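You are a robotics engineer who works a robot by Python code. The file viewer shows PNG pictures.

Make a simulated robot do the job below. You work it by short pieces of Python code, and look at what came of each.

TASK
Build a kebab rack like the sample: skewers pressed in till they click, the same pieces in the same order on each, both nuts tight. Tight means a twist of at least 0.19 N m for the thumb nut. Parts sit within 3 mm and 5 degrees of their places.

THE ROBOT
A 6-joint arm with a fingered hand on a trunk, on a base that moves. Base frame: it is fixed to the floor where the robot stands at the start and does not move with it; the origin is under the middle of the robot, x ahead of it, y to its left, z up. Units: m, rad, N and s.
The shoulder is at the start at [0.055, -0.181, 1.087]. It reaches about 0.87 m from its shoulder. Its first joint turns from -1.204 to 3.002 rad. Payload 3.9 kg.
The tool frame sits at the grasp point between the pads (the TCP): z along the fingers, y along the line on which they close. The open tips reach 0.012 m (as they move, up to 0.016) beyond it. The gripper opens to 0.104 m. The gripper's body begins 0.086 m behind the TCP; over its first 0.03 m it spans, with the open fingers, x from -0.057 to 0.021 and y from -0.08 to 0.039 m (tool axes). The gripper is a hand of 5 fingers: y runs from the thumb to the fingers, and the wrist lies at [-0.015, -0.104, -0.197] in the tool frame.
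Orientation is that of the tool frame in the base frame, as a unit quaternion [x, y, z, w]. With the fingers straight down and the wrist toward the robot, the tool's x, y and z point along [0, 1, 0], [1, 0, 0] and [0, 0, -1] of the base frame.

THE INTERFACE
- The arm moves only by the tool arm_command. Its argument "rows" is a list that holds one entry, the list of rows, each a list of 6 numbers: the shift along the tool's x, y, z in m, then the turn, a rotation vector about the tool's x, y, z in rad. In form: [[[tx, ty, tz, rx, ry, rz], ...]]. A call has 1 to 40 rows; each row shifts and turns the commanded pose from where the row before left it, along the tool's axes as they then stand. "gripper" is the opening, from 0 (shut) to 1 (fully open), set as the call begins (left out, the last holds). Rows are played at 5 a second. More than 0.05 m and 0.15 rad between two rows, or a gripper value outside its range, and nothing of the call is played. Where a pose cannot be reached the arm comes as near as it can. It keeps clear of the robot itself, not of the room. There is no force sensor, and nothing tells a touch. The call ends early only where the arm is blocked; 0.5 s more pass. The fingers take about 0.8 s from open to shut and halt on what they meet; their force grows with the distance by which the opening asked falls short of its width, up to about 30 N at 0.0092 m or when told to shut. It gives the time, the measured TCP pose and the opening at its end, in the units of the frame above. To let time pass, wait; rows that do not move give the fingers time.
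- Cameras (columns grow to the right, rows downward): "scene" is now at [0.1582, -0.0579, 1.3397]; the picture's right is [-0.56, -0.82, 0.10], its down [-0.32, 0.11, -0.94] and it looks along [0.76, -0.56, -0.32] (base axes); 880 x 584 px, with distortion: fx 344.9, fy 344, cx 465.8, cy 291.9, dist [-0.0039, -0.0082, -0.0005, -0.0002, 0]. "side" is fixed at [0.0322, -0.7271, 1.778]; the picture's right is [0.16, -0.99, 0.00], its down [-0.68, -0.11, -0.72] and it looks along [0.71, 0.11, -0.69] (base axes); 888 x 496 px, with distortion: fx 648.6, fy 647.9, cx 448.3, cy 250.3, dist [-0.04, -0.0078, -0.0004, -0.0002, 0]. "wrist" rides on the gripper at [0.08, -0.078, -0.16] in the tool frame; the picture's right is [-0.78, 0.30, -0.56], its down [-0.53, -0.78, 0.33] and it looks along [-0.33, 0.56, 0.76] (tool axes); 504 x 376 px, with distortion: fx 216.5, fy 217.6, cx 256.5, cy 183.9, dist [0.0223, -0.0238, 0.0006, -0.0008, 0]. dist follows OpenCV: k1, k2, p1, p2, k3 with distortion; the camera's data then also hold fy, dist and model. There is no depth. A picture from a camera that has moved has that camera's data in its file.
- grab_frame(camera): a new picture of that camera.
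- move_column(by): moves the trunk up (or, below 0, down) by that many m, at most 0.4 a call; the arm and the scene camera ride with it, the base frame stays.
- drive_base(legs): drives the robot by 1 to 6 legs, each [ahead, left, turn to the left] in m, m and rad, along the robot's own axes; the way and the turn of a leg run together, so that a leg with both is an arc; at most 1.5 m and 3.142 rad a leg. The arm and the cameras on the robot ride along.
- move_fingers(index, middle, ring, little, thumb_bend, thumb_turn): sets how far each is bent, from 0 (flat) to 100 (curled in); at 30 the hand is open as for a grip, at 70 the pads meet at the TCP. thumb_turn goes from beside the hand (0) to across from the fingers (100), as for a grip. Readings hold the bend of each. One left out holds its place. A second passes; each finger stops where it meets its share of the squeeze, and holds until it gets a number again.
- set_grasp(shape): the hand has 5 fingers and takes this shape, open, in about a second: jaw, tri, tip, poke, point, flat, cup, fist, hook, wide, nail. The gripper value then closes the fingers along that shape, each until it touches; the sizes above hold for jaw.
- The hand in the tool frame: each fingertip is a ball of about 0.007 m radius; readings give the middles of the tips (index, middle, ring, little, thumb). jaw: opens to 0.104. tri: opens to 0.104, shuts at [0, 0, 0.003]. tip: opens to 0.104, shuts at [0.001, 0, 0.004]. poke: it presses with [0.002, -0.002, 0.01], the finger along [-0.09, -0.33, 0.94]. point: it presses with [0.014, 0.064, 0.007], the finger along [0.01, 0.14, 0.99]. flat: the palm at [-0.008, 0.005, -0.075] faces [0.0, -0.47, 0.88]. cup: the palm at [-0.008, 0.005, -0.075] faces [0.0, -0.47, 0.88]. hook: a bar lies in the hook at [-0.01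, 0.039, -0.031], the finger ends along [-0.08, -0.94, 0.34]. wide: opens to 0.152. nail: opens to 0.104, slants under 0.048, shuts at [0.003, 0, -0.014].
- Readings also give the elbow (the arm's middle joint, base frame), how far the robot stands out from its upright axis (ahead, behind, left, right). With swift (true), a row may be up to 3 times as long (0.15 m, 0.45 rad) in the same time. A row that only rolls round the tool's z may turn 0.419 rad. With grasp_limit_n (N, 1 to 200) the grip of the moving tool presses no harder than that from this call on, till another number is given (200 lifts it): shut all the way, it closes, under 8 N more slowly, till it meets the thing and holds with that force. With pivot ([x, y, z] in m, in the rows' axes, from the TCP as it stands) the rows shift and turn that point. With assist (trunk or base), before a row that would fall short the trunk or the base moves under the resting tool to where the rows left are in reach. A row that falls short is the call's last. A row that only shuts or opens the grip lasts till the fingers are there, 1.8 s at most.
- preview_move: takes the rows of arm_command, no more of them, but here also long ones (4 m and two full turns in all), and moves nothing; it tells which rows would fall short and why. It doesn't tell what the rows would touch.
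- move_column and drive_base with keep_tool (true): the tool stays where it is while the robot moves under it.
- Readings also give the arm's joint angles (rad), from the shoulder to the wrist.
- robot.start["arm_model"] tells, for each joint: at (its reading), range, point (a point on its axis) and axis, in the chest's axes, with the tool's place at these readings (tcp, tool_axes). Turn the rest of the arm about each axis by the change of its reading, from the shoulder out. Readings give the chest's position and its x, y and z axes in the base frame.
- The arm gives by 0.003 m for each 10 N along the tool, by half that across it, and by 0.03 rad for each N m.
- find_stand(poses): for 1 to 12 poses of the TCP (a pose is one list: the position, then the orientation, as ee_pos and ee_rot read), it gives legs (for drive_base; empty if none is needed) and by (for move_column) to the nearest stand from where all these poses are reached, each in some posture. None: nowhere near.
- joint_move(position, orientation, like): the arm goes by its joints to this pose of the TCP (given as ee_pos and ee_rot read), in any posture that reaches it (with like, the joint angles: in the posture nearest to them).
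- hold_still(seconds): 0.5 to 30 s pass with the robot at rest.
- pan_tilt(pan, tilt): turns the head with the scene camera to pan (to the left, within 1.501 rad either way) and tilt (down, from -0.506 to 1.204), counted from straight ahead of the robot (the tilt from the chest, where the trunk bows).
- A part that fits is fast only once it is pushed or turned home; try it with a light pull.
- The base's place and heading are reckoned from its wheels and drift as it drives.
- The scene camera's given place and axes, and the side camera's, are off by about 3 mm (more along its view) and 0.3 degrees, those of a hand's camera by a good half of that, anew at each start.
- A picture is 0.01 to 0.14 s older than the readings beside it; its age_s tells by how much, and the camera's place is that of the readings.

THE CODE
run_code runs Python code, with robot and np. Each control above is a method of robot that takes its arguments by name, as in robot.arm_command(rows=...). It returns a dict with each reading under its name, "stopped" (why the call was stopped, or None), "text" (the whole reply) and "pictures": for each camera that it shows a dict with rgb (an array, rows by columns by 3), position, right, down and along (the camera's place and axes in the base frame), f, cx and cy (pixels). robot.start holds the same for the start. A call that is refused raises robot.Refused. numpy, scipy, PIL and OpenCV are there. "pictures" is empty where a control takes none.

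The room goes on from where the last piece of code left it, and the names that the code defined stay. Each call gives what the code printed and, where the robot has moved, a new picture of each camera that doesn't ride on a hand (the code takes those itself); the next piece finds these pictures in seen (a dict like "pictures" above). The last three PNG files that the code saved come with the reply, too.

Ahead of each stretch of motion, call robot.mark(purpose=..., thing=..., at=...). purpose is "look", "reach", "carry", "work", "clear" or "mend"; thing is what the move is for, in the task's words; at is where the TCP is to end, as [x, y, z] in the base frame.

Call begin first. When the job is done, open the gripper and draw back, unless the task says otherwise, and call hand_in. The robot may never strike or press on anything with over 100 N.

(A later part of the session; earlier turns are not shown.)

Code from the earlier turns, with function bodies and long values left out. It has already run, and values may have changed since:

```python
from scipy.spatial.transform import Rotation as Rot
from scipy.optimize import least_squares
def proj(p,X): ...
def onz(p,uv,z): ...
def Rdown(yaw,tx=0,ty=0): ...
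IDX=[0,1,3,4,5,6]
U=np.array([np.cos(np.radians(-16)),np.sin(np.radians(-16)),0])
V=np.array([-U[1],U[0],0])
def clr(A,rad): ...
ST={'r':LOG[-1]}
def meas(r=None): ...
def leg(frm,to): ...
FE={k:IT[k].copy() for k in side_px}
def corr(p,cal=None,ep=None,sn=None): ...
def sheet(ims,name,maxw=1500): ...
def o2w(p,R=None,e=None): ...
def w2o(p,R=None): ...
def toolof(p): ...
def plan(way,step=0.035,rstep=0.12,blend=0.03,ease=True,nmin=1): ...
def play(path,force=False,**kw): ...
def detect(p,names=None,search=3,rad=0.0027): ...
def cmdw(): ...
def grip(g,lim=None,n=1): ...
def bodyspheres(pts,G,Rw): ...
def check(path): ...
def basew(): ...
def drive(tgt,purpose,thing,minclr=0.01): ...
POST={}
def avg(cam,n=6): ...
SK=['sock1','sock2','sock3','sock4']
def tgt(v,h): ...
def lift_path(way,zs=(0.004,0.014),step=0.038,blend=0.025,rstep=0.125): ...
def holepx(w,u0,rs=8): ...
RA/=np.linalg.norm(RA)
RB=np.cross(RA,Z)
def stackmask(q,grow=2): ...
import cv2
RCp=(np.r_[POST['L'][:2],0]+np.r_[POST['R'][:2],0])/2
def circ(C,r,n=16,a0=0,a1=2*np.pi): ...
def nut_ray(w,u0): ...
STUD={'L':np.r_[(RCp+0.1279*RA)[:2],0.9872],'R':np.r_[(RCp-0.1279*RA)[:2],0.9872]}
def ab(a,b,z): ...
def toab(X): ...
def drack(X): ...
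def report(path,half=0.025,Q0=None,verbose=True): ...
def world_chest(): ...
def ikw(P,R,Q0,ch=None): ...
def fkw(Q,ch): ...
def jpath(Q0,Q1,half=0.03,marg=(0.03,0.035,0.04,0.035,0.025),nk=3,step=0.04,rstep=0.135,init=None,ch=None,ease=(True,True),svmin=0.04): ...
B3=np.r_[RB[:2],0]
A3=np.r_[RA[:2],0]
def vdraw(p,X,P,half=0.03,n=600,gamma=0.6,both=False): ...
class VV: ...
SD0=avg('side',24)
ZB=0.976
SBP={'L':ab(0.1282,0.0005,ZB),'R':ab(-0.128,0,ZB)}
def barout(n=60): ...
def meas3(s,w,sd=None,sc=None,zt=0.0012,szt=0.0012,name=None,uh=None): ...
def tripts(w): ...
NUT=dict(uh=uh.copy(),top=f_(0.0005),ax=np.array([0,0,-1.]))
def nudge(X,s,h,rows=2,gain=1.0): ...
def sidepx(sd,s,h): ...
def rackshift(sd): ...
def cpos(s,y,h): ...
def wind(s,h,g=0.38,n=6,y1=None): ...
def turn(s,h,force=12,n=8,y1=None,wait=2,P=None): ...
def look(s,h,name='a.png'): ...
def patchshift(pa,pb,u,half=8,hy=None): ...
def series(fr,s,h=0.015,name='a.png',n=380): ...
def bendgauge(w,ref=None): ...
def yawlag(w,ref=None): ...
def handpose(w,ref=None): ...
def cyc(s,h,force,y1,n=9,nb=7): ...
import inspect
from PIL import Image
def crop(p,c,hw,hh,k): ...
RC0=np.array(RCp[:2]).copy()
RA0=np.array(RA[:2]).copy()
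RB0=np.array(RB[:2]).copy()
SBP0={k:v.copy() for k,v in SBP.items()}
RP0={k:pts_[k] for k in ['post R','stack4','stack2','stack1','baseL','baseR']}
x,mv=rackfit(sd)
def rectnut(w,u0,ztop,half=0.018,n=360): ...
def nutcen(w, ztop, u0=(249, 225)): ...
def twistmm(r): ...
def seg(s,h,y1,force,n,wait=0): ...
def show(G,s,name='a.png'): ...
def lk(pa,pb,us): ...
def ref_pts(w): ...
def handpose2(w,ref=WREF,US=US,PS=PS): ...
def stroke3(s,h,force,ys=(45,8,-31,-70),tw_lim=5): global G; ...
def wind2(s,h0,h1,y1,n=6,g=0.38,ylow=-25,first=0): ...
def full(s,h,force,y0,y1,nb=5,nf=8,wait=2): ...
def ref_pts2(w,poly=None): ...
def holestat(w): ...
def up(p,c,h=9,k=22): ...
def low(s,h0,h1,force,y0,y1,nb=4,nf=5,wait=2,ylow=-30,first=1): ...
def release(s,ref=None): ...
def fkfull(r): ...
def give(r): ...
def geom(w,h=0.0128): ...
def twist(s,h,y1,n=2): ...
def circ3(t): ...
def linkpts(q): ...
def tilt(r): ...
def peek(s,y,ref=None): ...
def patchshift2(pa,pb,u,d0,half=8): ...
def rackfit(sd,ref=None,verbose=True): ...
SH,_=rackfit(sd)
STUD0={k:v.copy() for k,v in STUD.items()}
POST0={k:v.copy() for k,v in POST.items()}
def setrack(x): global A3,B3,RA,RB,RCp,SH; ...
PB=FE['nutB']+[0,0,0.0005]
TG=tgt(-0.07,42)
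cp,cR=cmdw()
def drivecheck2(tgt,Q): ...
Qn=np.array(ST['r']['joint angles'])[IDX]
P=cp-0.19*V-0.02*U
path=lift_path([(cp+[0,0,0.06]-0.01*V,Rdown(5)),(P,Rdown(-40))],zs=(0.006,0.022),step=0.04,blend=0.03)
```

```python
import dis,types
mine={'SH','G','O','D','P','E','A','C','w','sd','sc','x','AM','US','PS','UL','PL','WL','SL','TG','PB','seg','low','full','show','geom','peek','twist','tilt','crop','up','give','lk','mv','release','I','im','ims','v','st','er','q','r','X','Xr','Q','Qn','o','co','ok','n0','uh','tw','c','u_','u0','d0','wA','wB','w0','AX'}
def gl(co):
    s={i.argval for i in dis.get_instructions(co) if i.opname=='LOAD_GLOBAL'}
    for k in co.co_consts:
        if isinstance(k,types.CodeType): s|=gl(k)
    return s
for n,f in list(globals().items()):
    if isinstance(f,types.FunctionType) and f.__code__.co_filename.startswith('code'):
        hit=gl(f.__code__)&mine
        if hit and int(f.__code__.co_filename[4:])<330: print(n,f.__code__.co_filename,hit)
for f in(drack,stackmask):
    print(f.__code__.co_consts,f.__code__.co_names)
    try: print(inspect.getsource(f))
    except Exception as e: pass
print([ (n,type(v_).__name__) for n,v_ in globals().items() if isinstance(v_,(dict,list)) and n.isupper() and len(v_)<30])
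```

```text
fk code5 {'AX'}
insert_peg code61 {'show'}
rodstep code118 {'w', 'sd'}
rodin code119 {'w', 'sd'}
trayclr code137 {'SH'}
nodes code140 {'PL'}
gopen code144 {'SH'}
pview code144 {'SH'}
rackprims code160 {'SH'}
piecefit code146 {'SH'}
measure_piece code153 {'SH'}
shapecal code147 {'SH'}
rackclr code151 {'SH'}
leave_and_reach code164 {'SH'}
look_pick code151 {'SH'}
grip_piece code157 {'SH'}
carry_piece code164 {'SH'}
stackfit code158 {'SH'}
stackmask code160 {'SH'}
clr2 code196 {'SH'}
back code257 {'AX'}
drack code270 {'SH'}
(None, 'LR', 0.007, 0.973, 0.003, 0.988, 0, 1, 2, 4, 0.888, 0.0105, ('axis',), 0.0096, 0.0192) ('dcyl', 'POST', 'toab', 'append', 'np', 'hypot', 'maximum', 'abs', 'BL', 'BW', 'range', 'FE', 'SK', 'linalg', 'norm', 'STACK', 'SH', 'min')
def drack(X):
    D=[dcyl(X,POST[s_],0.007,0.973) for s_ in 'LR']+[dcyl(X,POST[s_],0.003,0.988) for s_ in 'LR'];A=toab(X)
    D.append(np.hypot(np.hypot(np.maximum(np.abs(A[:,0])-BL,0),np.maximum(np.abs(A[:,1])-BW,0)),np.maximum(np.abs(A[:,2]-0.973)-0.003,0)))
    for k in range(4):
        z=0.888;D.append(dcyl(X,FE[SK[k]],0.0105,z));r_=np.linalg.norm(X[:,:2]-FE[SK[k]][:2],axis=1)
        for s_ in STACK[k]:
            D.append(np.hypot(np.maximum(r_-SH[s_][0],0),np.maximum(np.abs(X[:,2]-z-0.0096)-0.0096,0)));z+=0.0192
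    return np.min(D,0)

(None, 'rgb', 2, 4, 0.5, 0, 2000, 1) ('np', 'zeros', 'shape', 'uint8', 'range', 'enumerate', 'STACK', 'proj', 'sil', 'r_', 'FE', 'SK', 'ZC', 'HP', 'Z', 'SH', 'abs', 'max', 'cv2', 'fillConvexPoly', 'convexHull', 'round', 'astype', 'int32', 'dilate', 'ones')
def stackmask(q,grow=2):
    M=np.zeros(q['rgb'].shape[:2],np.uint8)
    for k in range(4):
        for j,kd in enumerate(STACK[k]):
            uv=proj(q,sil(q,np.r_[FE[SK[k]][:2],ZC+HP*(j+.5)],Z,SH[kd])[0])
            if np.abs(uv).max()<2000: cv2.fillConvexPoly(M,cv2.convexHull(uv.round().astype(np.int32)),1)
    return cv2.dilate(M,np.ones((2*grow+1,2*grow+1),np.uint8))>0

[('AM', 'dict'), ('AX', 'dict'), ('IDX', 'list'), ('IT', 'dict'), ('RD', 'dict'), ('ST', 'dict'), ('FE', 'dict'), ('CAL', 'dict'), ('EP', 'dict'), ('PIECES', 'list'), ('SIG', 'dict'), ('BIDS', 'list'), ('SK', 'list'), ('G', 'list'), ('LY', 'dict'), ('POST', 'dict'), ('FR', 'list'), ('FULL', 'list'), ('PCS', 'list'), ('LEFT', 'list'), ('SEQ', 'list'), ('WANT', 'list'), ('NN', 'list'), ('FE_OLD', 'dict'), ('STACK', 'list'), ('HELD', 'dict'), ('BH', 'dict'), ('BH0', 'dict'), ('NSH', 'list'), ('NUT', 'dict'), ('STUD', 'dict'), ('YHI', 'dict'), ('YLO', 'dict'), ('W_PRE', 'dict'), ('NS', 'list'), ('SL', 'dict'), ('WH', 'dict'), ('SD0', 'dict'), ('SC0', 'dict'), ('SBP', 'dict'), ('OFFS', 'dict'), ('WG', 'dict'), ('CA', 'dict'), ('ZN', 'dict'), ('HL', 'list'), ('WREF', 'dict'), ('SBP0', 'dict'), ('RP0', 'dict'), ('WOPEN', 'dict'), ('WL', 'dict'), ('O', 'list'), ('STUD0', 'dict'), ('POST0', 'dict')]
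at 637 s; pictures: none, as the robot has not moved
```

```python
RSH=np.array(SH)
SH={'red':[.016,.0097,.0048,.0095],'purple':[.0181,.0097,.0027,.0095],'green':[.0191,.0097,.001,.001],'brown':[.0140,.0097,.0013,.0013],'yellow':[.022,.0097,.0013,.0013],'white':[.0166,.0097,.0012,.0012]}
FE0={k:v_.copy() for k,v_ in FE.items()}
def rackfit(sd,ref=None,verbose=True):
    ref=SD0;q=corr(ref);P=np.array(list(RP0.values()));u0=proj(q,P);d0=proj(q,mv(RSH,P))-u0
    D=np.array([patchshift2(ref,sd,u_,d_) for u_,d_ in zip(u0,d0)]);f=lambda x:(proj(q,mv(x,P))-u0-D).ravel()
    r=least_squares(f,RSH,x_scale=[1e-3,1e-3,1e-2],loss='cauchy',f_scale=0.07)
    if verbose: print('rack left/away mm',(r.x[:2]*1e3).round(2),'turn deg',np.degrees(r.x[2]).round(2),'res',dict(zip(RP0,f(r.x).reshape(-1,2).round(2).tolist())))
    return r.x,mv
def setrack(x):
    global RCp,RA,RB,A3,B3,RSH
    RSH=np.array(x);Rz=Rot.from_rotvec([0,0,x[2]]).as_matrix();RCp=mv(x,np.r_[RC0,0][None])[0];RA=Rz@np.r_[RA0,0];RB=Rz@np.r_[RB0,0];A3=RA.copy();B3=RB.copy()
    for s in 'LR': SBP[s]=mv(x,SBP0[s][None])[0];STUD[s]=mv(x,STUD0[s][None])[0];POST[s]=mv(x,POST0[s][None])[0]
    for k in SK: FE[k]=mv(x,FE0[k][None])[0]
setrack(RSH)
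cp,cR=cmdw();P=cp-0.19*V-0.02*U;P[2]=1.07
path=lift_path([(cp+[0,0,0.06]-0.01*V,Rdown(5)),(P,Rdown(-40))],zs=(0.008,0.026),step=0.04,blend=0.03)
rep=report(path,0.04);print(len(path),check(path))
```

```text
[1.019 0.13  0.996] [ 0.76  0.53  1.24  0.45 -1.37 -0.03] [  0.    78.92   0.63   0.01 167.44  26.49 274.01 125.1   17.26]
[1.019 0.13  1.014] [ 0.78  0.54  1.26  0.45 -1.41 -0.02] [  0.    78.49   0.59   0.04 173.75  33.   274.01 143.1   30.94]
[1.019 0.127 1.024] [ 0.79  0.54  1.28  0.41 -1.44  0.03] [  0.    79.36   0.57   0.05 175.04  34.66 271.05 153.06  38.81]
[1.018 0.118 1.041] [ 0.8   0.54  1.31  0.35 -1.48  0.13] [  0.    80.24   0.52   0.1  177.16  36.22 268.47 170.01  55.19]
[1.017 0.098 1.051] [ 0.78  0.57  1.36  0.31 -1.52  0.24] [  0.    79.56   0.48   0.11 175.9   29.72 275.66 179.62  66.99]
[1.014 0.072 1.054] [ 0.73  0.62  1.41  0.3  -1.55  0.35] [  0.    76.92   0.46   0.11 173.22  19.72 290.22 182.79  70.24]
[1.011 0.046 1.057] [ 0.69  0.66  1.45  0.29 -1.58  0.46] [  0.    73.16   0.43   0.11 172.72  14.93 305.7  185.93  71.48]
[1.008 0.02  1.06 ] [ 0.66  0.71  1.48  0.28 -1.61  0.57] [  0.    68.71   0.4    0.11 174.23  15.89 322.21 189.07  73.44]
[ 1.005 -0.006  1.063] [ 0.62  0.76  1.5   0.28 -1.64  0.67] [  0.    63.84   0.37   0.1  177.58  22.2  339.87 192.21  76.21]
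[ 1.002 -0.032  1.067] [ 0.59  0.81  1.51  0.28 -1.67  0.78] [  0.    58.76   0.34   0.1  182.62  32.66 358.8  195.35  79.35]
[ 1.    -0.051  1.069] [ 0.57  0.85  1.52  0.28 -1.69  0.85] [  0.    54.88   0.32   0.08 187.4   42.39 373.88 197.7   81.7 ]
[ 0.999 -0.06   1.07 ] [ 0.56  0.87  1.52  0.29 -1.7   0.89] [  0.    53.08   0.31   0.03 189.89  47.31 381.18 198.8   82.8 ]
n 12 err 0.0 sv 53.0 lim 0.31 dq 0.11 arm-table/sample/sill/hand-table/rack [167.4  14.9 268.5 125.1  17.3]
12 {'err': 0.0, 'sv': 0.053, 'clr': 0.015, 'lim': 0.31, 'dq': 0.11}
at 637 s; pictures: none, as the robot has not moved
```

```python
P[2]=1.08
path=lift_path([(cp+[0,0,0.085]-0.015*V,Rdown(5)),(P,Rdown(-40))],zs=(0.008,0.028),step=0.04,blend=0.03)
print(len(path),check(path))
robot.mark(purpose='clear',thing='thumb nut',at=[round(float(a_),4) for a_ in path[-1][0]]);play(path)
sc=drive(TG,'reach','thumb nut')
sd=avg('side',16);SD1=sd;x,_=rackfit(sd)
sheet([vdraw(sd,ab(0,0,ZB),barout(),0.17,960,0.7),vdraw(sc,FE['nutB'],FE['nutB'][None],0.06,960,0.7)],'a.png',1950)
```

```text
12 {'err': 0.0, 'sv': 0.053, 'clr': 0.023, 'lim': 0.29, 'dq': 0.11}
t=640.3 rows=12 {'err': 0.0, 'sv': 0.053, 'clr': 0.023, 'lim': 0.29, 'dq': 0.11} world [ 0.9433 -0.3321  1.0778] err mm [-0.3  1.2 -2.2] mrad [-5. -3.  2.] w 0.0509
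shot 612: n=4 med=0.11 sn [ 0.1  0.2 -0.   0.   0.  -0. ] ep [ 3.3  2.6 -2.7] out []
t=642.8 drive [-0.113 -0.138  0.035] clr 0.044 base u,v,h 0.2554 -0.0655 41.92 tcp [ 0.9103 -0.4813  1.0796]
rack left/away mm [-2.73 -8.69] turn deg 3.03 res {'post R': [-0.01, 0.25], 'stack4': [0.01, 0.0], 'stack2': [0.76, -0.02], 'stack1': [-0.07, -0.12], 'baseL': [0.21, 0.04], 'baseR': [0.53, -0.21], 'stack3': [3.23, -0.38], 'backR': [-0.79, 0.04]}
at 643 s; pictures: scene, side, a.png
```

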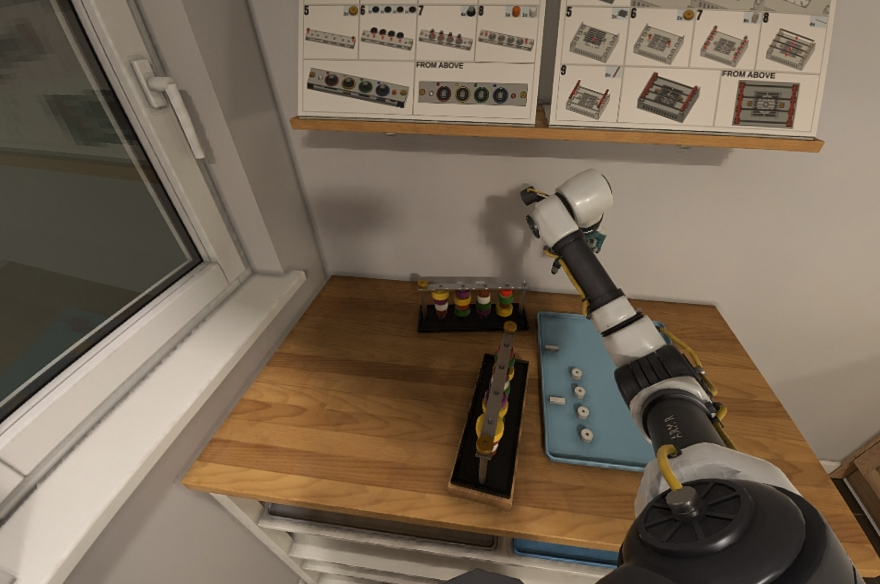

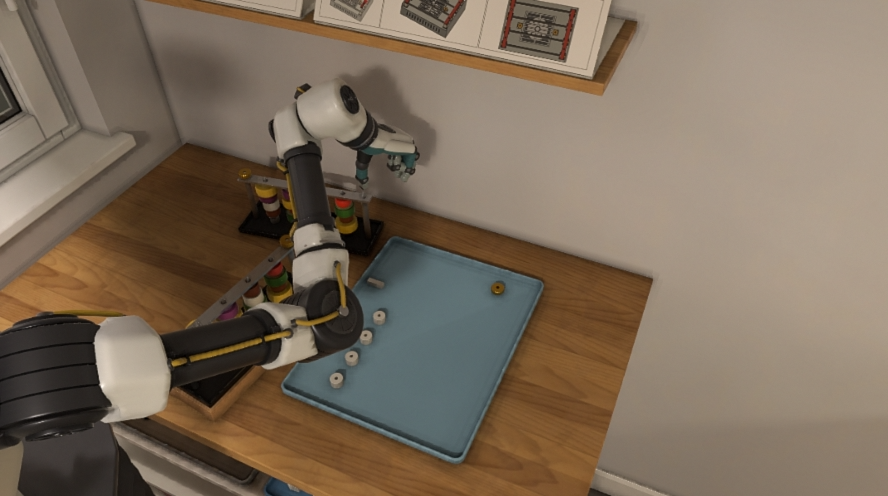

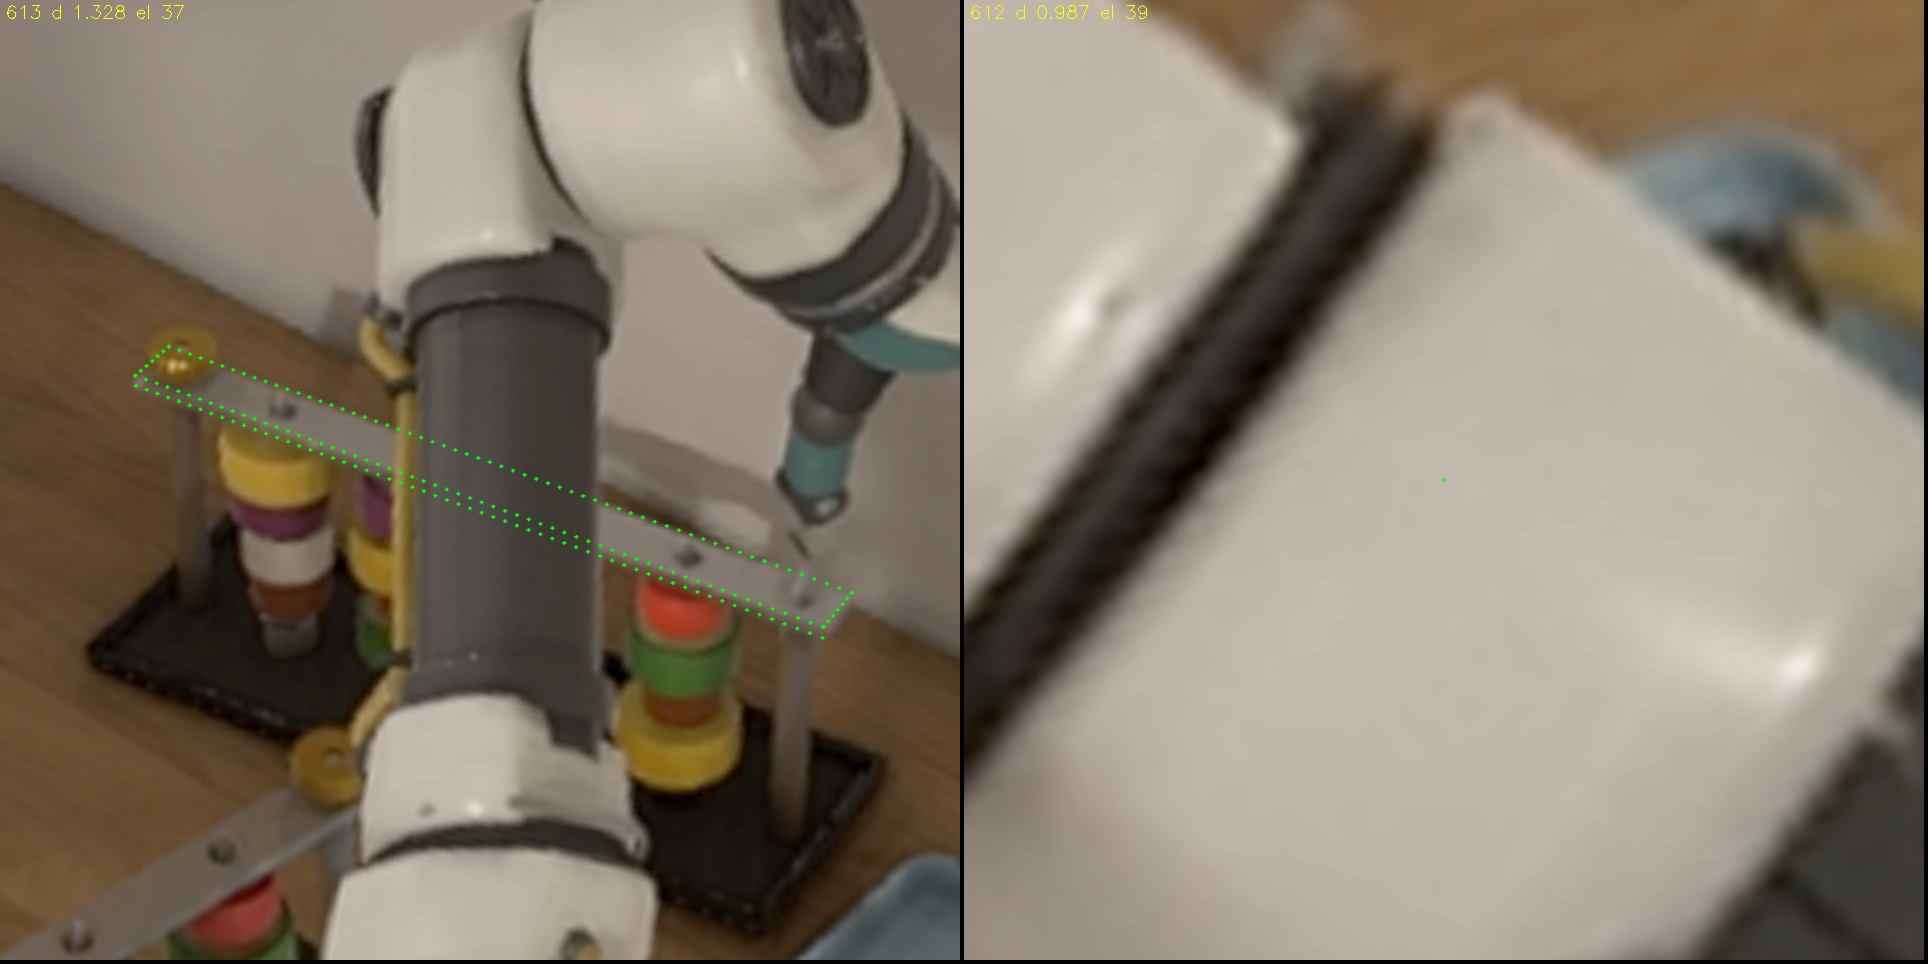

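```python
w=avg('wrist',5);print(detect(w,search=5),{k:proj(corr(w),FE[k])[0].round(1) for k in FE if 'sock' not in k})
cp,cR=cmdw();H=FE['nutB']+[0,-0.002,0.034]
path=plan([w2o(H+[0.003,0.015,0.045],Rdown(-45)),w2o(H,Rdown(-45))],step=0.04,blend=0.04)
report(path,0.03,verbose=False);print(len(path),check(path))
Image.fromarray(cv2.resize(np.clip(w['rgbf']*1.3,0,255).astype(np.uint8),None,fx=2.5,fy=2.5,interpolation=cv2.INTER_CUBIC)).save('a.png')
```

```text
{'cup4': array([199.3782, 350.9563])} {'nutB': array([283. , 245.9]), 'cup4': array([199.9, 351.7]), 'cup1': array([195.1, 484.3]), 'cup2': array([195.4, 442.9]), 'cup3': array([197.4, 396.3])}
n 9 err 0.0 sv 20.0 lim 0.32 dq 0.14 arm-table/sample/sill/hand-table/rack [163.2 166.6 547.8  40.8 126.9]
9 {'err': 0.0, 'sv': 0.02, 'clr': 0.047, 'lim': 0.32, 'dq': 0.14}
at 643 s; pictures: a.png
```

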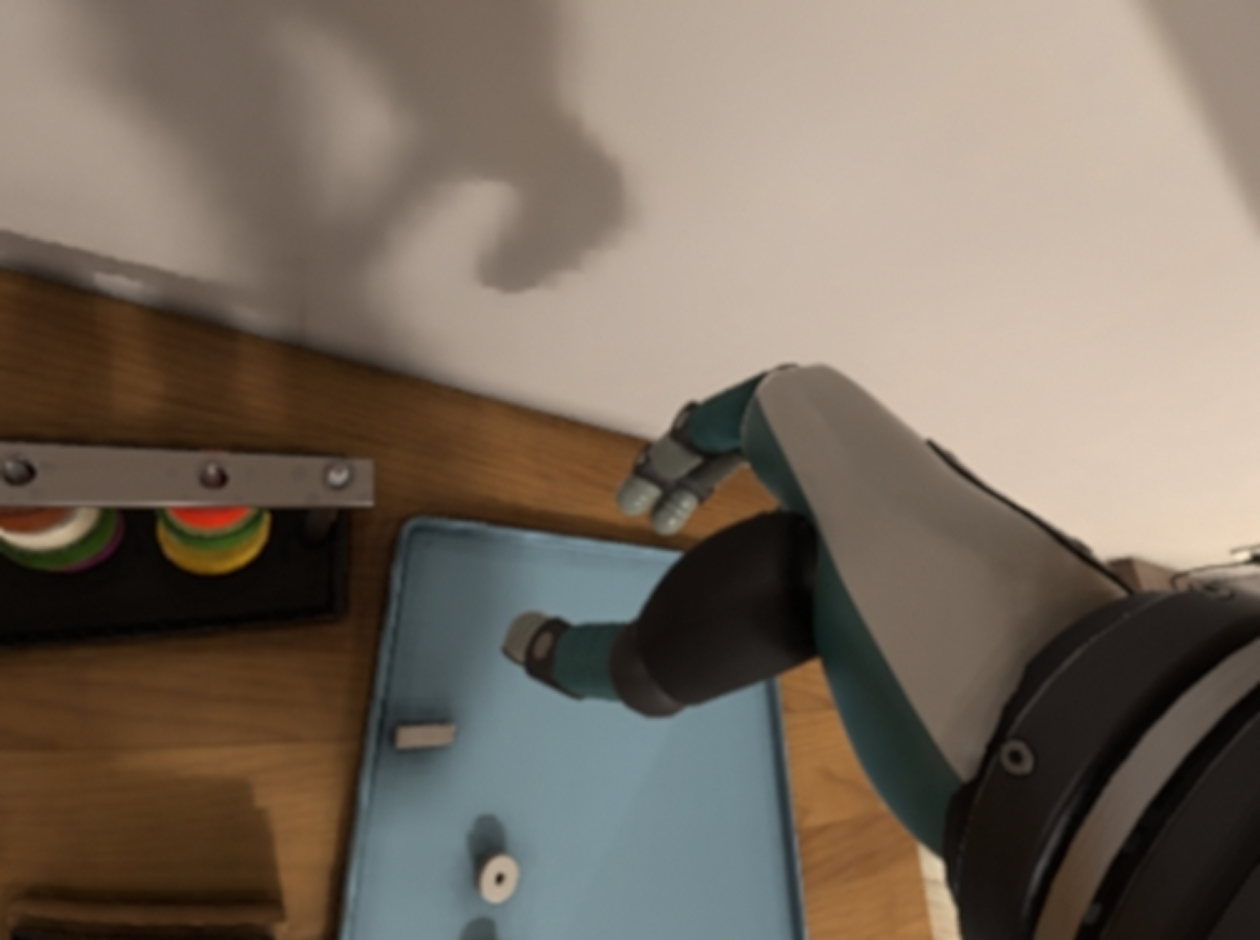

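```python
Qn=np.array(ST['r']['joint angles'])[IDX];ch=world_chest()
for yw in(-20,-30,-40,-45,-50,-60,-70):
    path=plan([w2o(H+[0.003,0.015,0.045],Rdown(yw)),w2o(H,Rdown(yw))],step=0.04,blend=0.04)
    path+= [w2o(H-[0,0,dz],Rdown(yw)) for dz in(0.012,0.024,0.034)]
    print(yw,end=' ');report(path,0.03,verbose=False)
path=plan([w2o(H+[0.003,0.015,0.045],Rdown(-45)),w2o(H,Rdown(-45))],step=0.04,blend=0.04);report(path+[w2o(H-[0,0,0.034],Rdown(-45))],0.03)
```

```text
-20 n 12 err 51.91 sv 3.0 lim 0.34 dq 0.39 arm-table/sample/sill/hand-table/rack [129.2 175.7 549.4   6.8 126.2]
-30 n 12 err 26.96 sv 1.0 lim 0.34 dq 0.36 arm-table/sample/sill/hand-table/rack [129.2 171.7 548.7   6.8 126.5]
-40 n 12 err 0.0 sv 9.0 lim 0.33 dq 0.18 arm-table/sample/sill/hand-table/rack [129.2 168.2 548.1   6.8 126.8]
-45 n 12 err 0.0 sv 20.0 lim 0.32 dq 0.14 arm-table/sample/sill/hand-table/rack [129.2 166.6 547.8   6.8 126.9]
-50 n 12 err 0.0 sv 26.0 lim 0.32 dq 0.12 arm-table/sample/sill/hand-table/rack [129.2 164.6 547.5   6.8 127.1]
-60 n 12 err 0.0 sv 34.0 lim 0.31 dq 0.12 arm-table/sample/sill/hand-table/rack [129.2 160.3 547.    6.8 127.3]
-70 n 12 err 0.0 sv 37.0 lim 0.31 dq 0.14 arm-table/sample/sill/hand-table/rack [129.2 157.1 546.4   6.8 127.6]
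[ 1.009 -0.226  1.071] [ 0.52  0.92  1.52  0.33 -1.68  0.91] [  0.    48.99   0.32   0.06 195.88 177.49 547.84 199.54 126.92]
[ 1.011 -0.254  1.053] [ 0.4   1.02  1.52  0.43 -1.59  0.98] [  0.    41.67   0.42   0.12 207.18 172.83 575.26 181.65 135.38]
[ 1.014 -0.285  1.033] [ 0.26  1.12  1.5   0.54 -1.47  1.06] [  0.    33.43   0.53   0.14 225.42 166.6  596.81 161.77 150.45]
[ 1.017 -0.317  1.013] [ 0.12  1.22  1.47  0.63 -1.34  1.13] [  0.    25.56   0.67   0.14 246.62 167.22 596.8  141.89 171.89]
[ 1.02  -0.348  0.993] [-0.    1.29  1.41  0.7  -1.21  1.18] [  0.    19.74   0.8    0.13 244.4  174.37 596.8  122.01 197.12]
[ 1.022 -0.379  0.973] [-0.06  1.3   1.33  0.73 -1.11  1.17] [  0.    19.75   0.9    0.1  224.02 186.13 596.8  101.58 199.81]
[ 1.025 -0.403  0.947] [-0.02  1.23  1.22  0.69 -1.06  1.1 ] [  0.    27.48   0.94   0.1  198.45 194.64 596.8   75.98 195.21]
[ 1.026 -0.416  0.924] [ 0.03  1.17  1.14  0.64 -1.02  1.03] [  0.    33.56   0.99   0.09 175.57 199.27 596.8   53.1  190.52]
[ 1.026 -0.421  0.912] [ 0.06  1.13  1.09  0.62 -1.    1.  ] [  0.    36.28   1.01   0.05 163.23 199.9  596.8   40.76 186.94]
[ 1.026 -0.421  0.878] [ 0.15  1.03  0.98  0.53 -0.95  0.94] [  0.    41.72   0.94   0.11 129.23 193.48 596.8    6.76 171.23]
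n 10 err 0.0 sv 20.0 lim 0.32 dq 0.14 arm-table/sample/sill/hand-table/rack [129.2 166.6 547.8   6.8 126.9]
at 643 s; pictures: none, as the robot has not moved
```

```python
YB=-58;H=FE['nutB']+[0,-0.002,0.028]
path=plan([w2o(H+[0.003,0.015,0.045],Rdown(YB)),w2o(H,Rdown(YB))],step=0.04,blend=0.04);report(path,0.03,verbose=False)
robot.mark(purpose='reach',thing='thumb nut',at=[round(float(a_),4) for a_ in w2o(FE['nutB'])]);play(path,gripper=0.36)
w=avg('wrist',6);sd=avg('side',10);q=corr(w);u0=proj(q,FE['nutB'])[0];uh=holepx(w,u0,6);tp,tR=toolof(w);Xn=onz(q,uh,FE['nutB'][2])
print(u0,uh,'nut by wrist',Xn,'tcp',tp,'in tool',((Xn-tp)@tR*1e3).round(1),w['read']['fingertips'],w['read']['shape'])
sheet([vdraw(w,Xn,Xn[None],0.045,640,0.7),vdraw(sd,FE['nutB']+[0,0,0.012],np.array([FE['nutB'],tp]),0.05,640)],'a.png',1950)
```

```text
n 9 err 0.0 sv 34.0 lim 0.32 dq 0.12 arm-table/sample/sill/hand-table/rack [157.2 158.5 547.1  34.8 127. ]
t=645.1 rows=9 {'err': 0.0, 'sv': 0.034, 'clr': 0.047, 'lim': 0.32, 'dq': 0.12} world [ 0.8693 -0.6864  0.9053] err mm [-1.1  0.8 -0.7] mrad [-2. -1.  2.] w 0.0367
[233.8209 232.646 ] [236.444  230.2948] nut by wrist [ 0.8707 -0.689   0.878 ] tcp [ 0.8709 -0.6885  0.9069] in tool [-0.4  0.3 29. ] [[0.009, 0.0255, 0.0044], [-0.0088, 0.0252, 0.004], [-0.0247, -0.0076, -0.0547], [-0.0367, -0.0081, -0.0617], [-0.0003, -0.027, 0.0026]] tri
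at 645 s; pictures: scene, side, a.png
```

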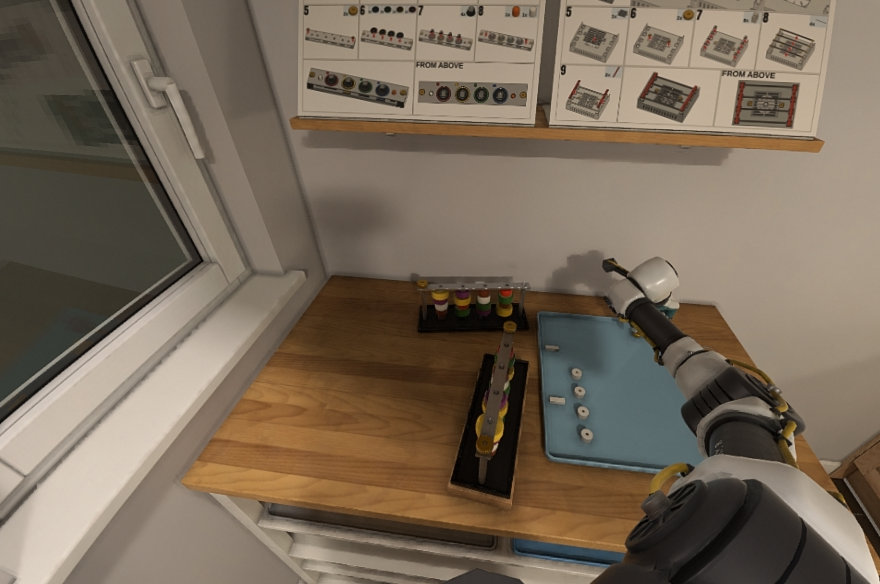

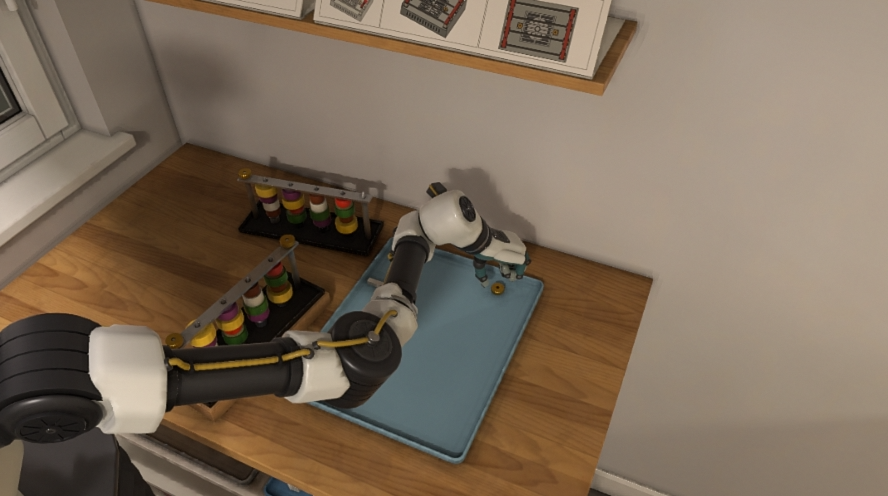

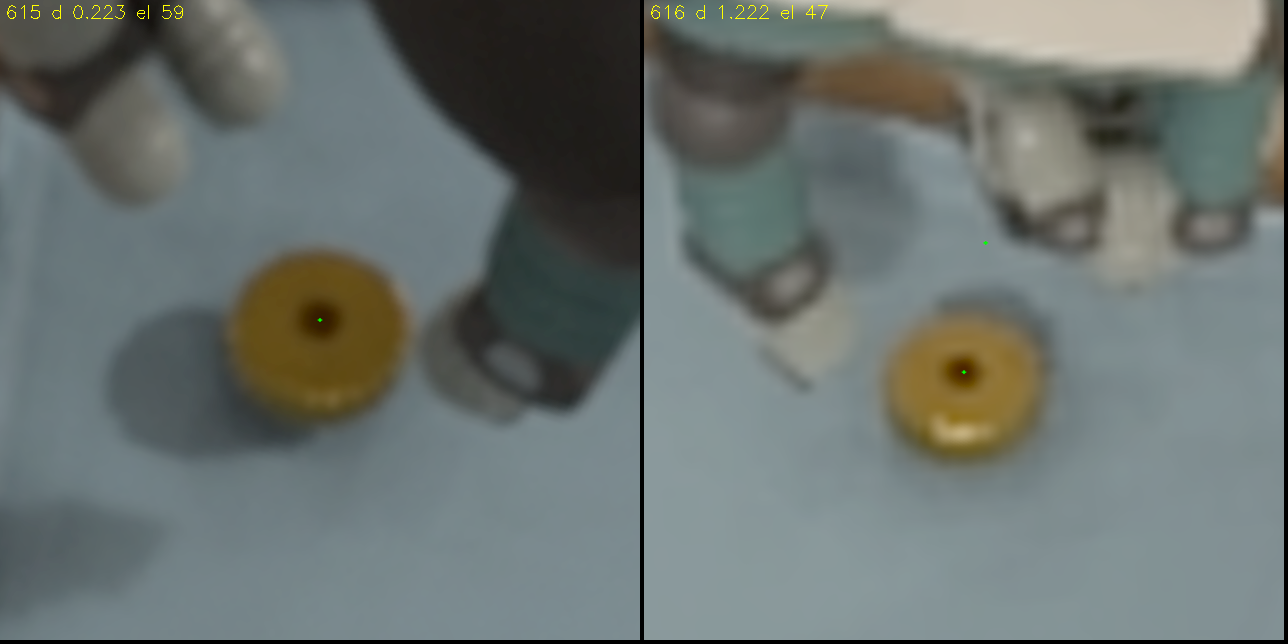

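```python
cp,cR=cmdw();d=tR@np.array([-0.0012,0.0012,0]);d[2]=-0.0284
path=[w2o(cp+d*np.array([min(1,2*t),min(1,2*t),t]),cR) for t in(0.35,0.75,1)]
robot.mark(purpose='reach',thing='thumb nut',at=[round(float(a_),4) for a_ in path[-1][0]]);play(path)
w=avg('wrist',4);uh=holepx(w,(250,225),7);print(uh,toolof(w)[0]);im,xt=rectnut(w,uh,FE['nutB'][2],n=4);print((xt*1e3).round(1))
if np.abs(xt[:2]).max()<0.005 and xt[2]<0.002:
    grip(0,8);w=avg('wrist',5);sd=avg('side',8);uh=holepx(w,(250,225),7);print(uh,circ3(w['read']['fingertips']))
    sheet([vdraw(w,FE['nutB'],FE['nutB'][None],0.04,640,0.7),vdraw(sd,FE['nutB'],FE['nutB'][None],0.04,640)],'a.png',1950)
```

```text
t=646.1 rows=3 {'err': 0.0, 'sv': 0.041, 'clr': 0.033, 'lim': 0.86, 'dq': 0.08} world [ 0.871  -0.6878  0.8756] err mm [ 1.  1. -2.] mrad [-2. -1.  4.] w 0.0369
[251.707  226.6844] [ 0.8715 -0.689   0.8772]
[-0.2 -2.  -0.8]
t 647.8 w 0.0153 [65.0, 65.0, 98.0, 100.0, 62.0, 100.0] [[0.0092, 0.0132, 0.0043], [-0.0086, 0.0138, 0.0041], [-0.0255, -0.007, -0.0597], [-0.0356, -0.0085, -0.0663], [0.0004, -0.0202, 0.0029]]
[250.6543 226.7393] (array([-0.2, -2.2]), 18.0)
at 648 s; pictures: scene, side, a.png
```

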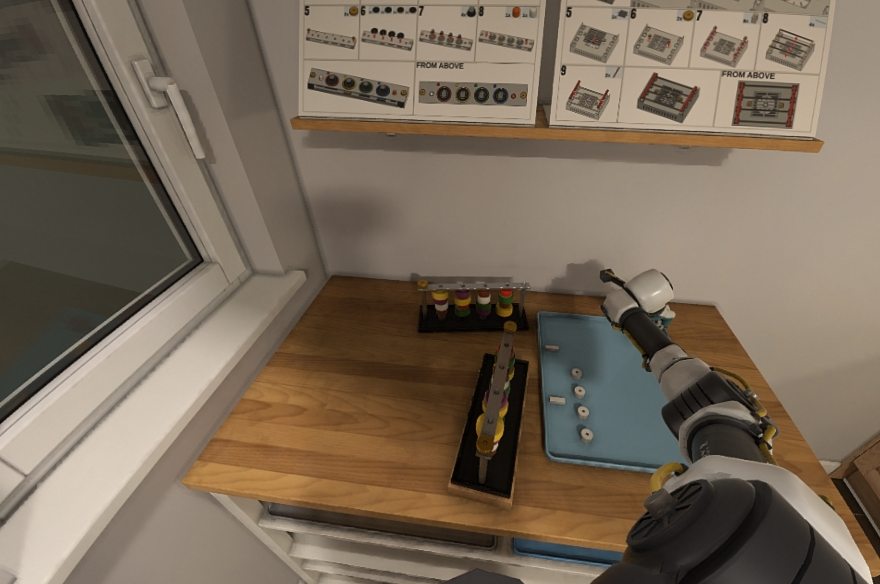

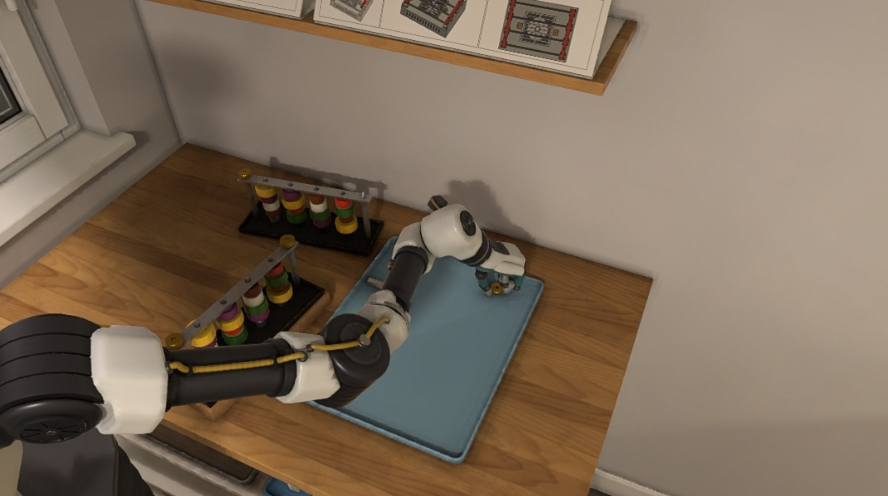

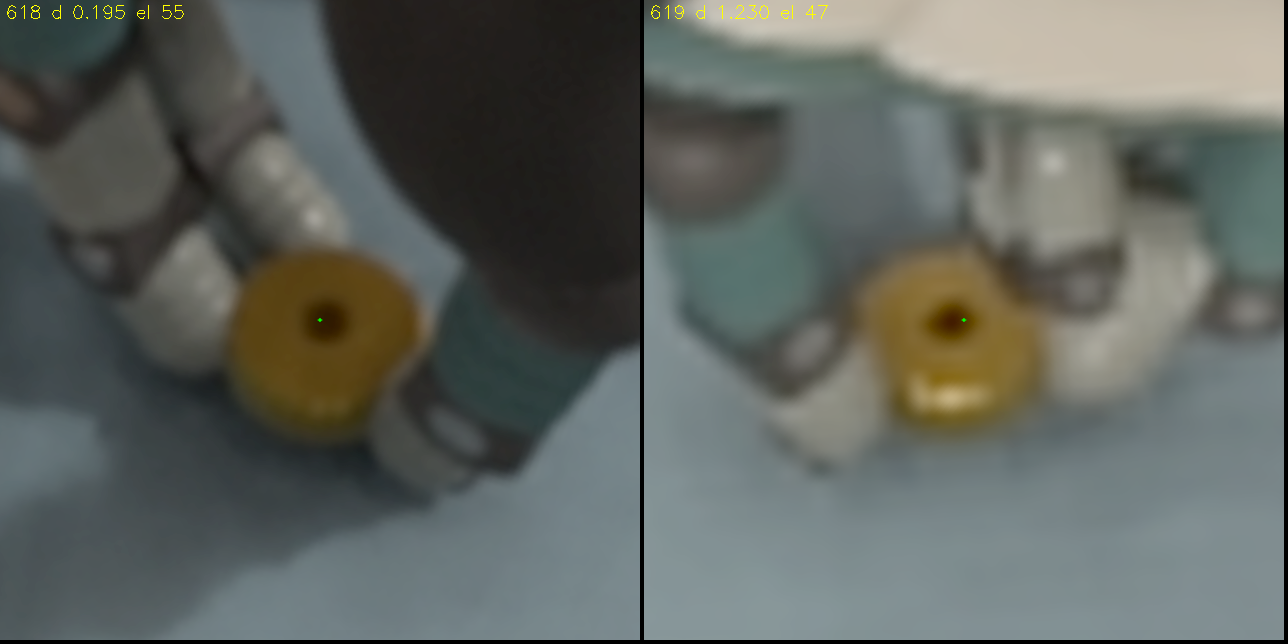

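```python
cp,cR=cmdw();path=[w2o(cp+[0,0,z_],cR) for z_ in(0.004,0.012,0.024)]
HOV=SBP['R']+[0,0,0.034]
robot.mark(purpose='carry',thing='thumb nut',at=[round(float(a_),4) for a_ in w2o(HOV)]);play(path,gripper=0,grasp_limit_n=9)
w=avg('wrist',6);sd=avg('side',10);uh=holepx(w,(250,225),7);NUT['uh']=uh;print(uh,circ3(w['read']['fingertips']),w['read']['fingertips']);tp,tR=toolof(w)
f_,_=nut_ray(w,uh);print([(f_(z_)*1e3).round(1) for z_ in(-0.001,0,0.001)])
Xn=tp+tR@f_(0);sheet([vdraw(w,Xn,np.vstack([Xn,circ(Xn-[0,0,0.001],0.0128,24)[0],circ(Xn-[0,0,0.0085],0.0128,24)[0]]),0.03,640,0.7),vdraw(sd,Xn,Xn[None],0.03,640)],'a.png',1950)
Qn=np.array(ST['r']['joint angles'])[IDX]
for yh in(-12,-20,-30):
    Q1=ikw(HOV+[0,-0.004,0.02],Rdown(yh),np.array([0.7,0.5,1.2,0.1,-1.5,0.5]));pth=jpath(Qn,Q1,0.025,ease=(True,False));print(yh,Q1.round(2),end=' ');report(pth,0.025,verbose=False)
```

```text
t=649.5 rows=3 {'err': 0.0, 'sv': 0.041, 'clr': 0.037, 'lim': 0.87, 'dq': 0.04} world [ 0.8707 -0.6883  0.8989] err mm [ 0.7  0.5 -2.7] mrad [-1. -2.  2.] w 0.0169
[250.9542 226.508 ] (array([ 1. , -1.9]), 18.4) [[0.0093, 0.0145, 0.0042], [-0.0086, 0.0138, 0.0041], [-0.0254, -0.0045, -0.0657], [-0.037, -0.0068, -0.07], [0.0004, -0.0202, 0.0029]]
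[array([ 0.7, -2.3, -1. ]), array([ 0.2, -1.9, -0. ]), array([-0.3, -1.4,  1. ])]
-12 [ 0.77  0.66  1.21  0.27 -1.42  0.38] n 9 err 0.0 sv 43.0 lim 0.58 dq 0.1 arm-table/sample/sill/hand-table/rack [160.6  98.8 478.7  38.1  36.3]
-20 [ 0.78  0.62  1.19  0.15 -1.45  0.51] n 9 err 0.0 sv 43.0 lim 0.56 dq 0.08 arm-table/sample/sill/hand-table/rack [160.5  87.4 466.8  38.1  36.4]
-30 [ 0.82  0.57  1.14  0.01 -1.49  0.65] n 9 err 0.0 sv 43.0 lim 0.52 dq 0.08 arm-table/sample/sill/hand-table/rack [160.5  74.6 454.5  38.1  34.5]
at 650 s; pictures: scene, side, a.png
```

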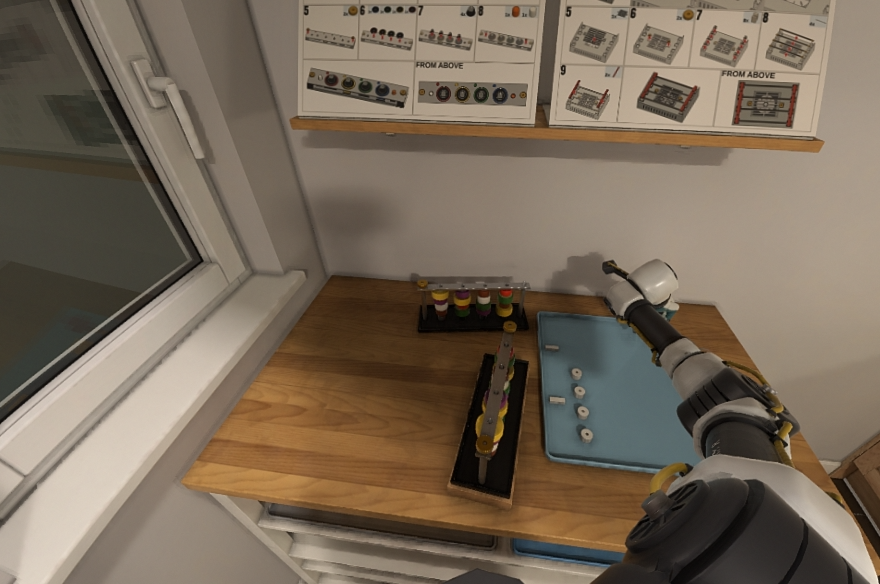

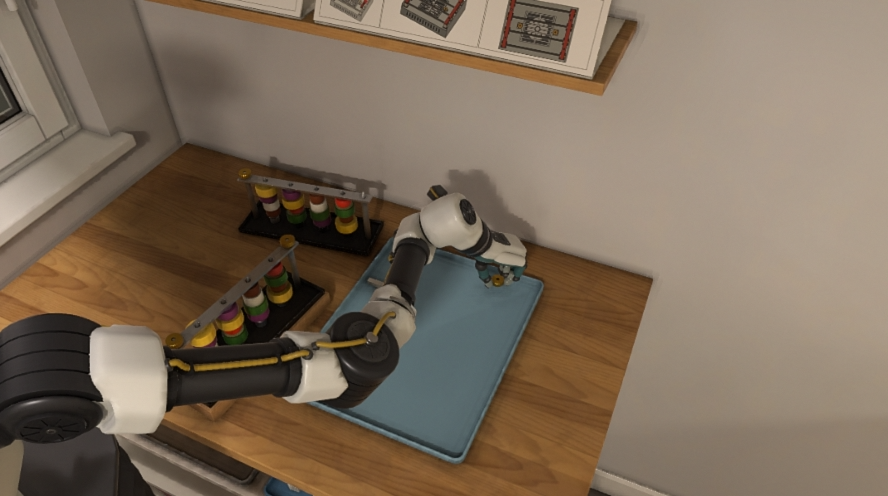

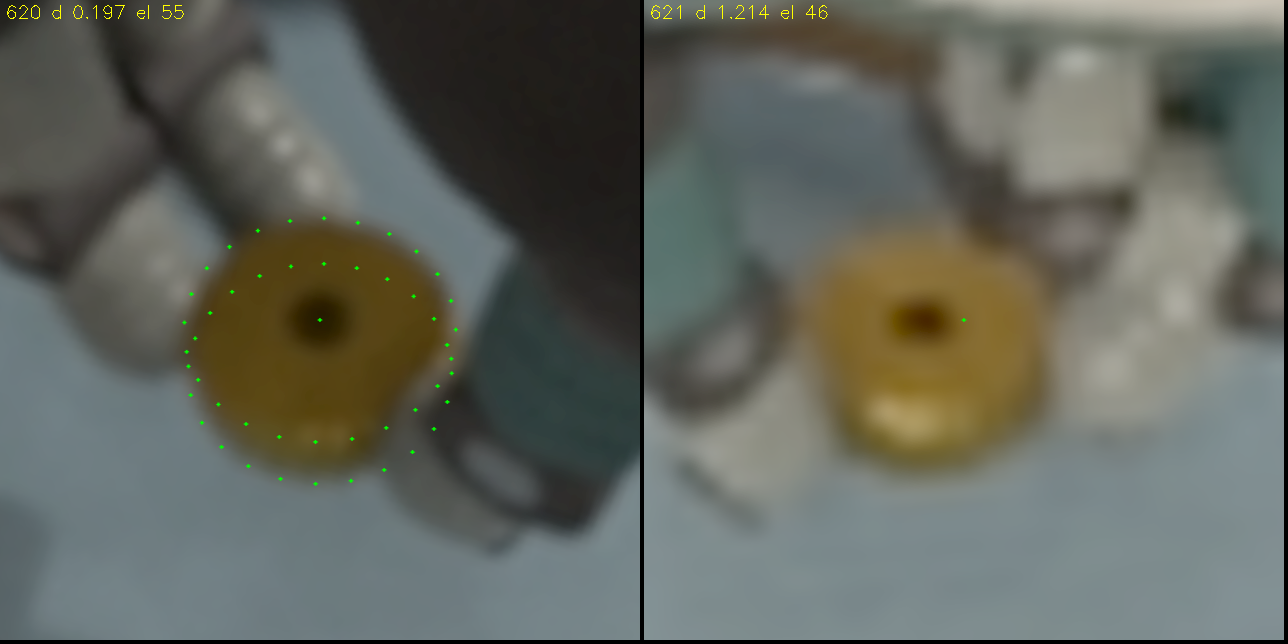

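```python
YH=-26;Hc=HOV+[0,-0.003,0.001]
Q1=ikw(Hc+[0,-0.003,0.012],Rdown(YH),np.array([0.7,0.5,1.2,0.1,-1.5,0.5]));path=jpath(Qn,Q1,0.025,step=0.034,ease=(True,True))+[w2o(Hc,Rdown(YH))]
report(path,0.025);print(check(path))
play(path)
w=avg('wrist',6);sd=avg('side',12);X=meas3('R',w,sd,None,zt=0,szt=0.002,name='a.png');print(toab(o2w(meas()[0])),toab(cmdw()[0]))
```

```text
[ 1.027 -0.406  0.908] [ 0.23  1.02  1.04  0.4  -1.17  1.14] [  0.    42.9    0.84   0.02 159.48 172.62 597.61  37.22 163.58]
[ 1.032 -0.377  0.921] [ 0.28  0.99  1.08  0.37 -1.22  1.09] [  0.    45.96   0.79   0.05 172.21 155.61 597.61  49.37 149.29]
[ 1.036 -0.347  0.933] [ 0.33  0.96  1.12  0.34 -1.27  1.03] [  0.    49.2    0.74   0.06 184.34 141.5  597.62  62.02 140.93]
[ 1.04  -0.317  0.945] [ 0.39  0.92  1.15  0.3  -1.31  0.98] [  0.    52.77   0.69   0.06 179.94 130.36 597.62  73.9  135.03]
[ 1.043 -0.287  0.957] [ 0.46  0.87  1.17  0.27 -1.35  0.92] [  0.    56.51   0.66   0.06 175.98 123.06 597.62  85.44 126.9 ]
[ 1.046 -0.257  0.969] [ 0.52  0.82  1.19  0.23 -1.38  0.86] [  0.    60.21   0.62   0.06 173.26 120.53 576.03  97.41 101.47]
[ 1.049 -0.227  0.981] [ 0.58  0.77  1.19  0.19 -1.41  0.8 ] [  0.    63.76   0.6    0.06 172.14 115.72 548.86 109.9   76.17]
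[ 1.051 -0.197  0.994] [ 0.65  0.72  1.19  0.15 -1.43  0.73] [  0.    67.07   0.58   0.06 172.77 105.13 522.17 122.36  50.28]
[ 1.053 -0.167  1.006] [ 0.71  0.66  1.18  0.12 -1.45  0.67] [  0.    69.98   0.56   0.06 175.21  93.97 495.84 134.46  32.41]
[ 1.055 -0.137  1.018] [ 0.77  0.61  1.16  0.08 -1.45  0.62] [  0.    72.39   0.55   0.06 179.52  82.48 469.94 147.06  28.2 ]
[ 1.055 -0.126  1.023] [ 0.79  0.59  1.16  0.07 -1.46  0.6 ] [  0.    73.12   0.55   0.02 181.45  79.61 461.03 151.8   30.28]
[ 1.055 -0.124  1.011] [ 0.77  0.58  1.15  0.06 -1.43  0.61] [  0.    73.89   0.57   0.02 176.48  73.27 458.15 139.8   21.21]
n 12 err 0.0 sv 43.0 lim 0.55 dq 0.06 arm-table/sample/sill/hand-table/rack [159.5  73.3 458.1  37.2  21.2]
{'err': 0.0, 'sv': 0.043, 'clr': 0.063, 'lim': 0.55, 'dq': 0.06}
t=652.4 rows=12 {'err': 0.0, 'sv': 0.043, 'clr': 0.063, 'lim': 0.55, 'dq': 0.06} world [ 0.9797 -0.4077  1.0079] err mm [-0.   1.7 -3.1] mrad [-0.  4.  0.] w 0.0164
lock [-1.6  2.   5.4 -2.5  1.3 -1.7] n 157 mad 0.3
nut top vs stud (left, away, over bar) mm: fused [ 1.  -3.3 33. ] rays only [ 1.1 -3.3 33.1] wrist only [-0.6 -2.5 30.8] in tool [ 1.2 -3.6 -2.2] res [('w', [-0.24, 0.18]), ('side amp 27', [0.3, -0.27])]
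[-0.1293  0.0001  1.0079] [-0.131   0.0003  1.011 ]
at 652 s; pictures: scene, side, a.png
```

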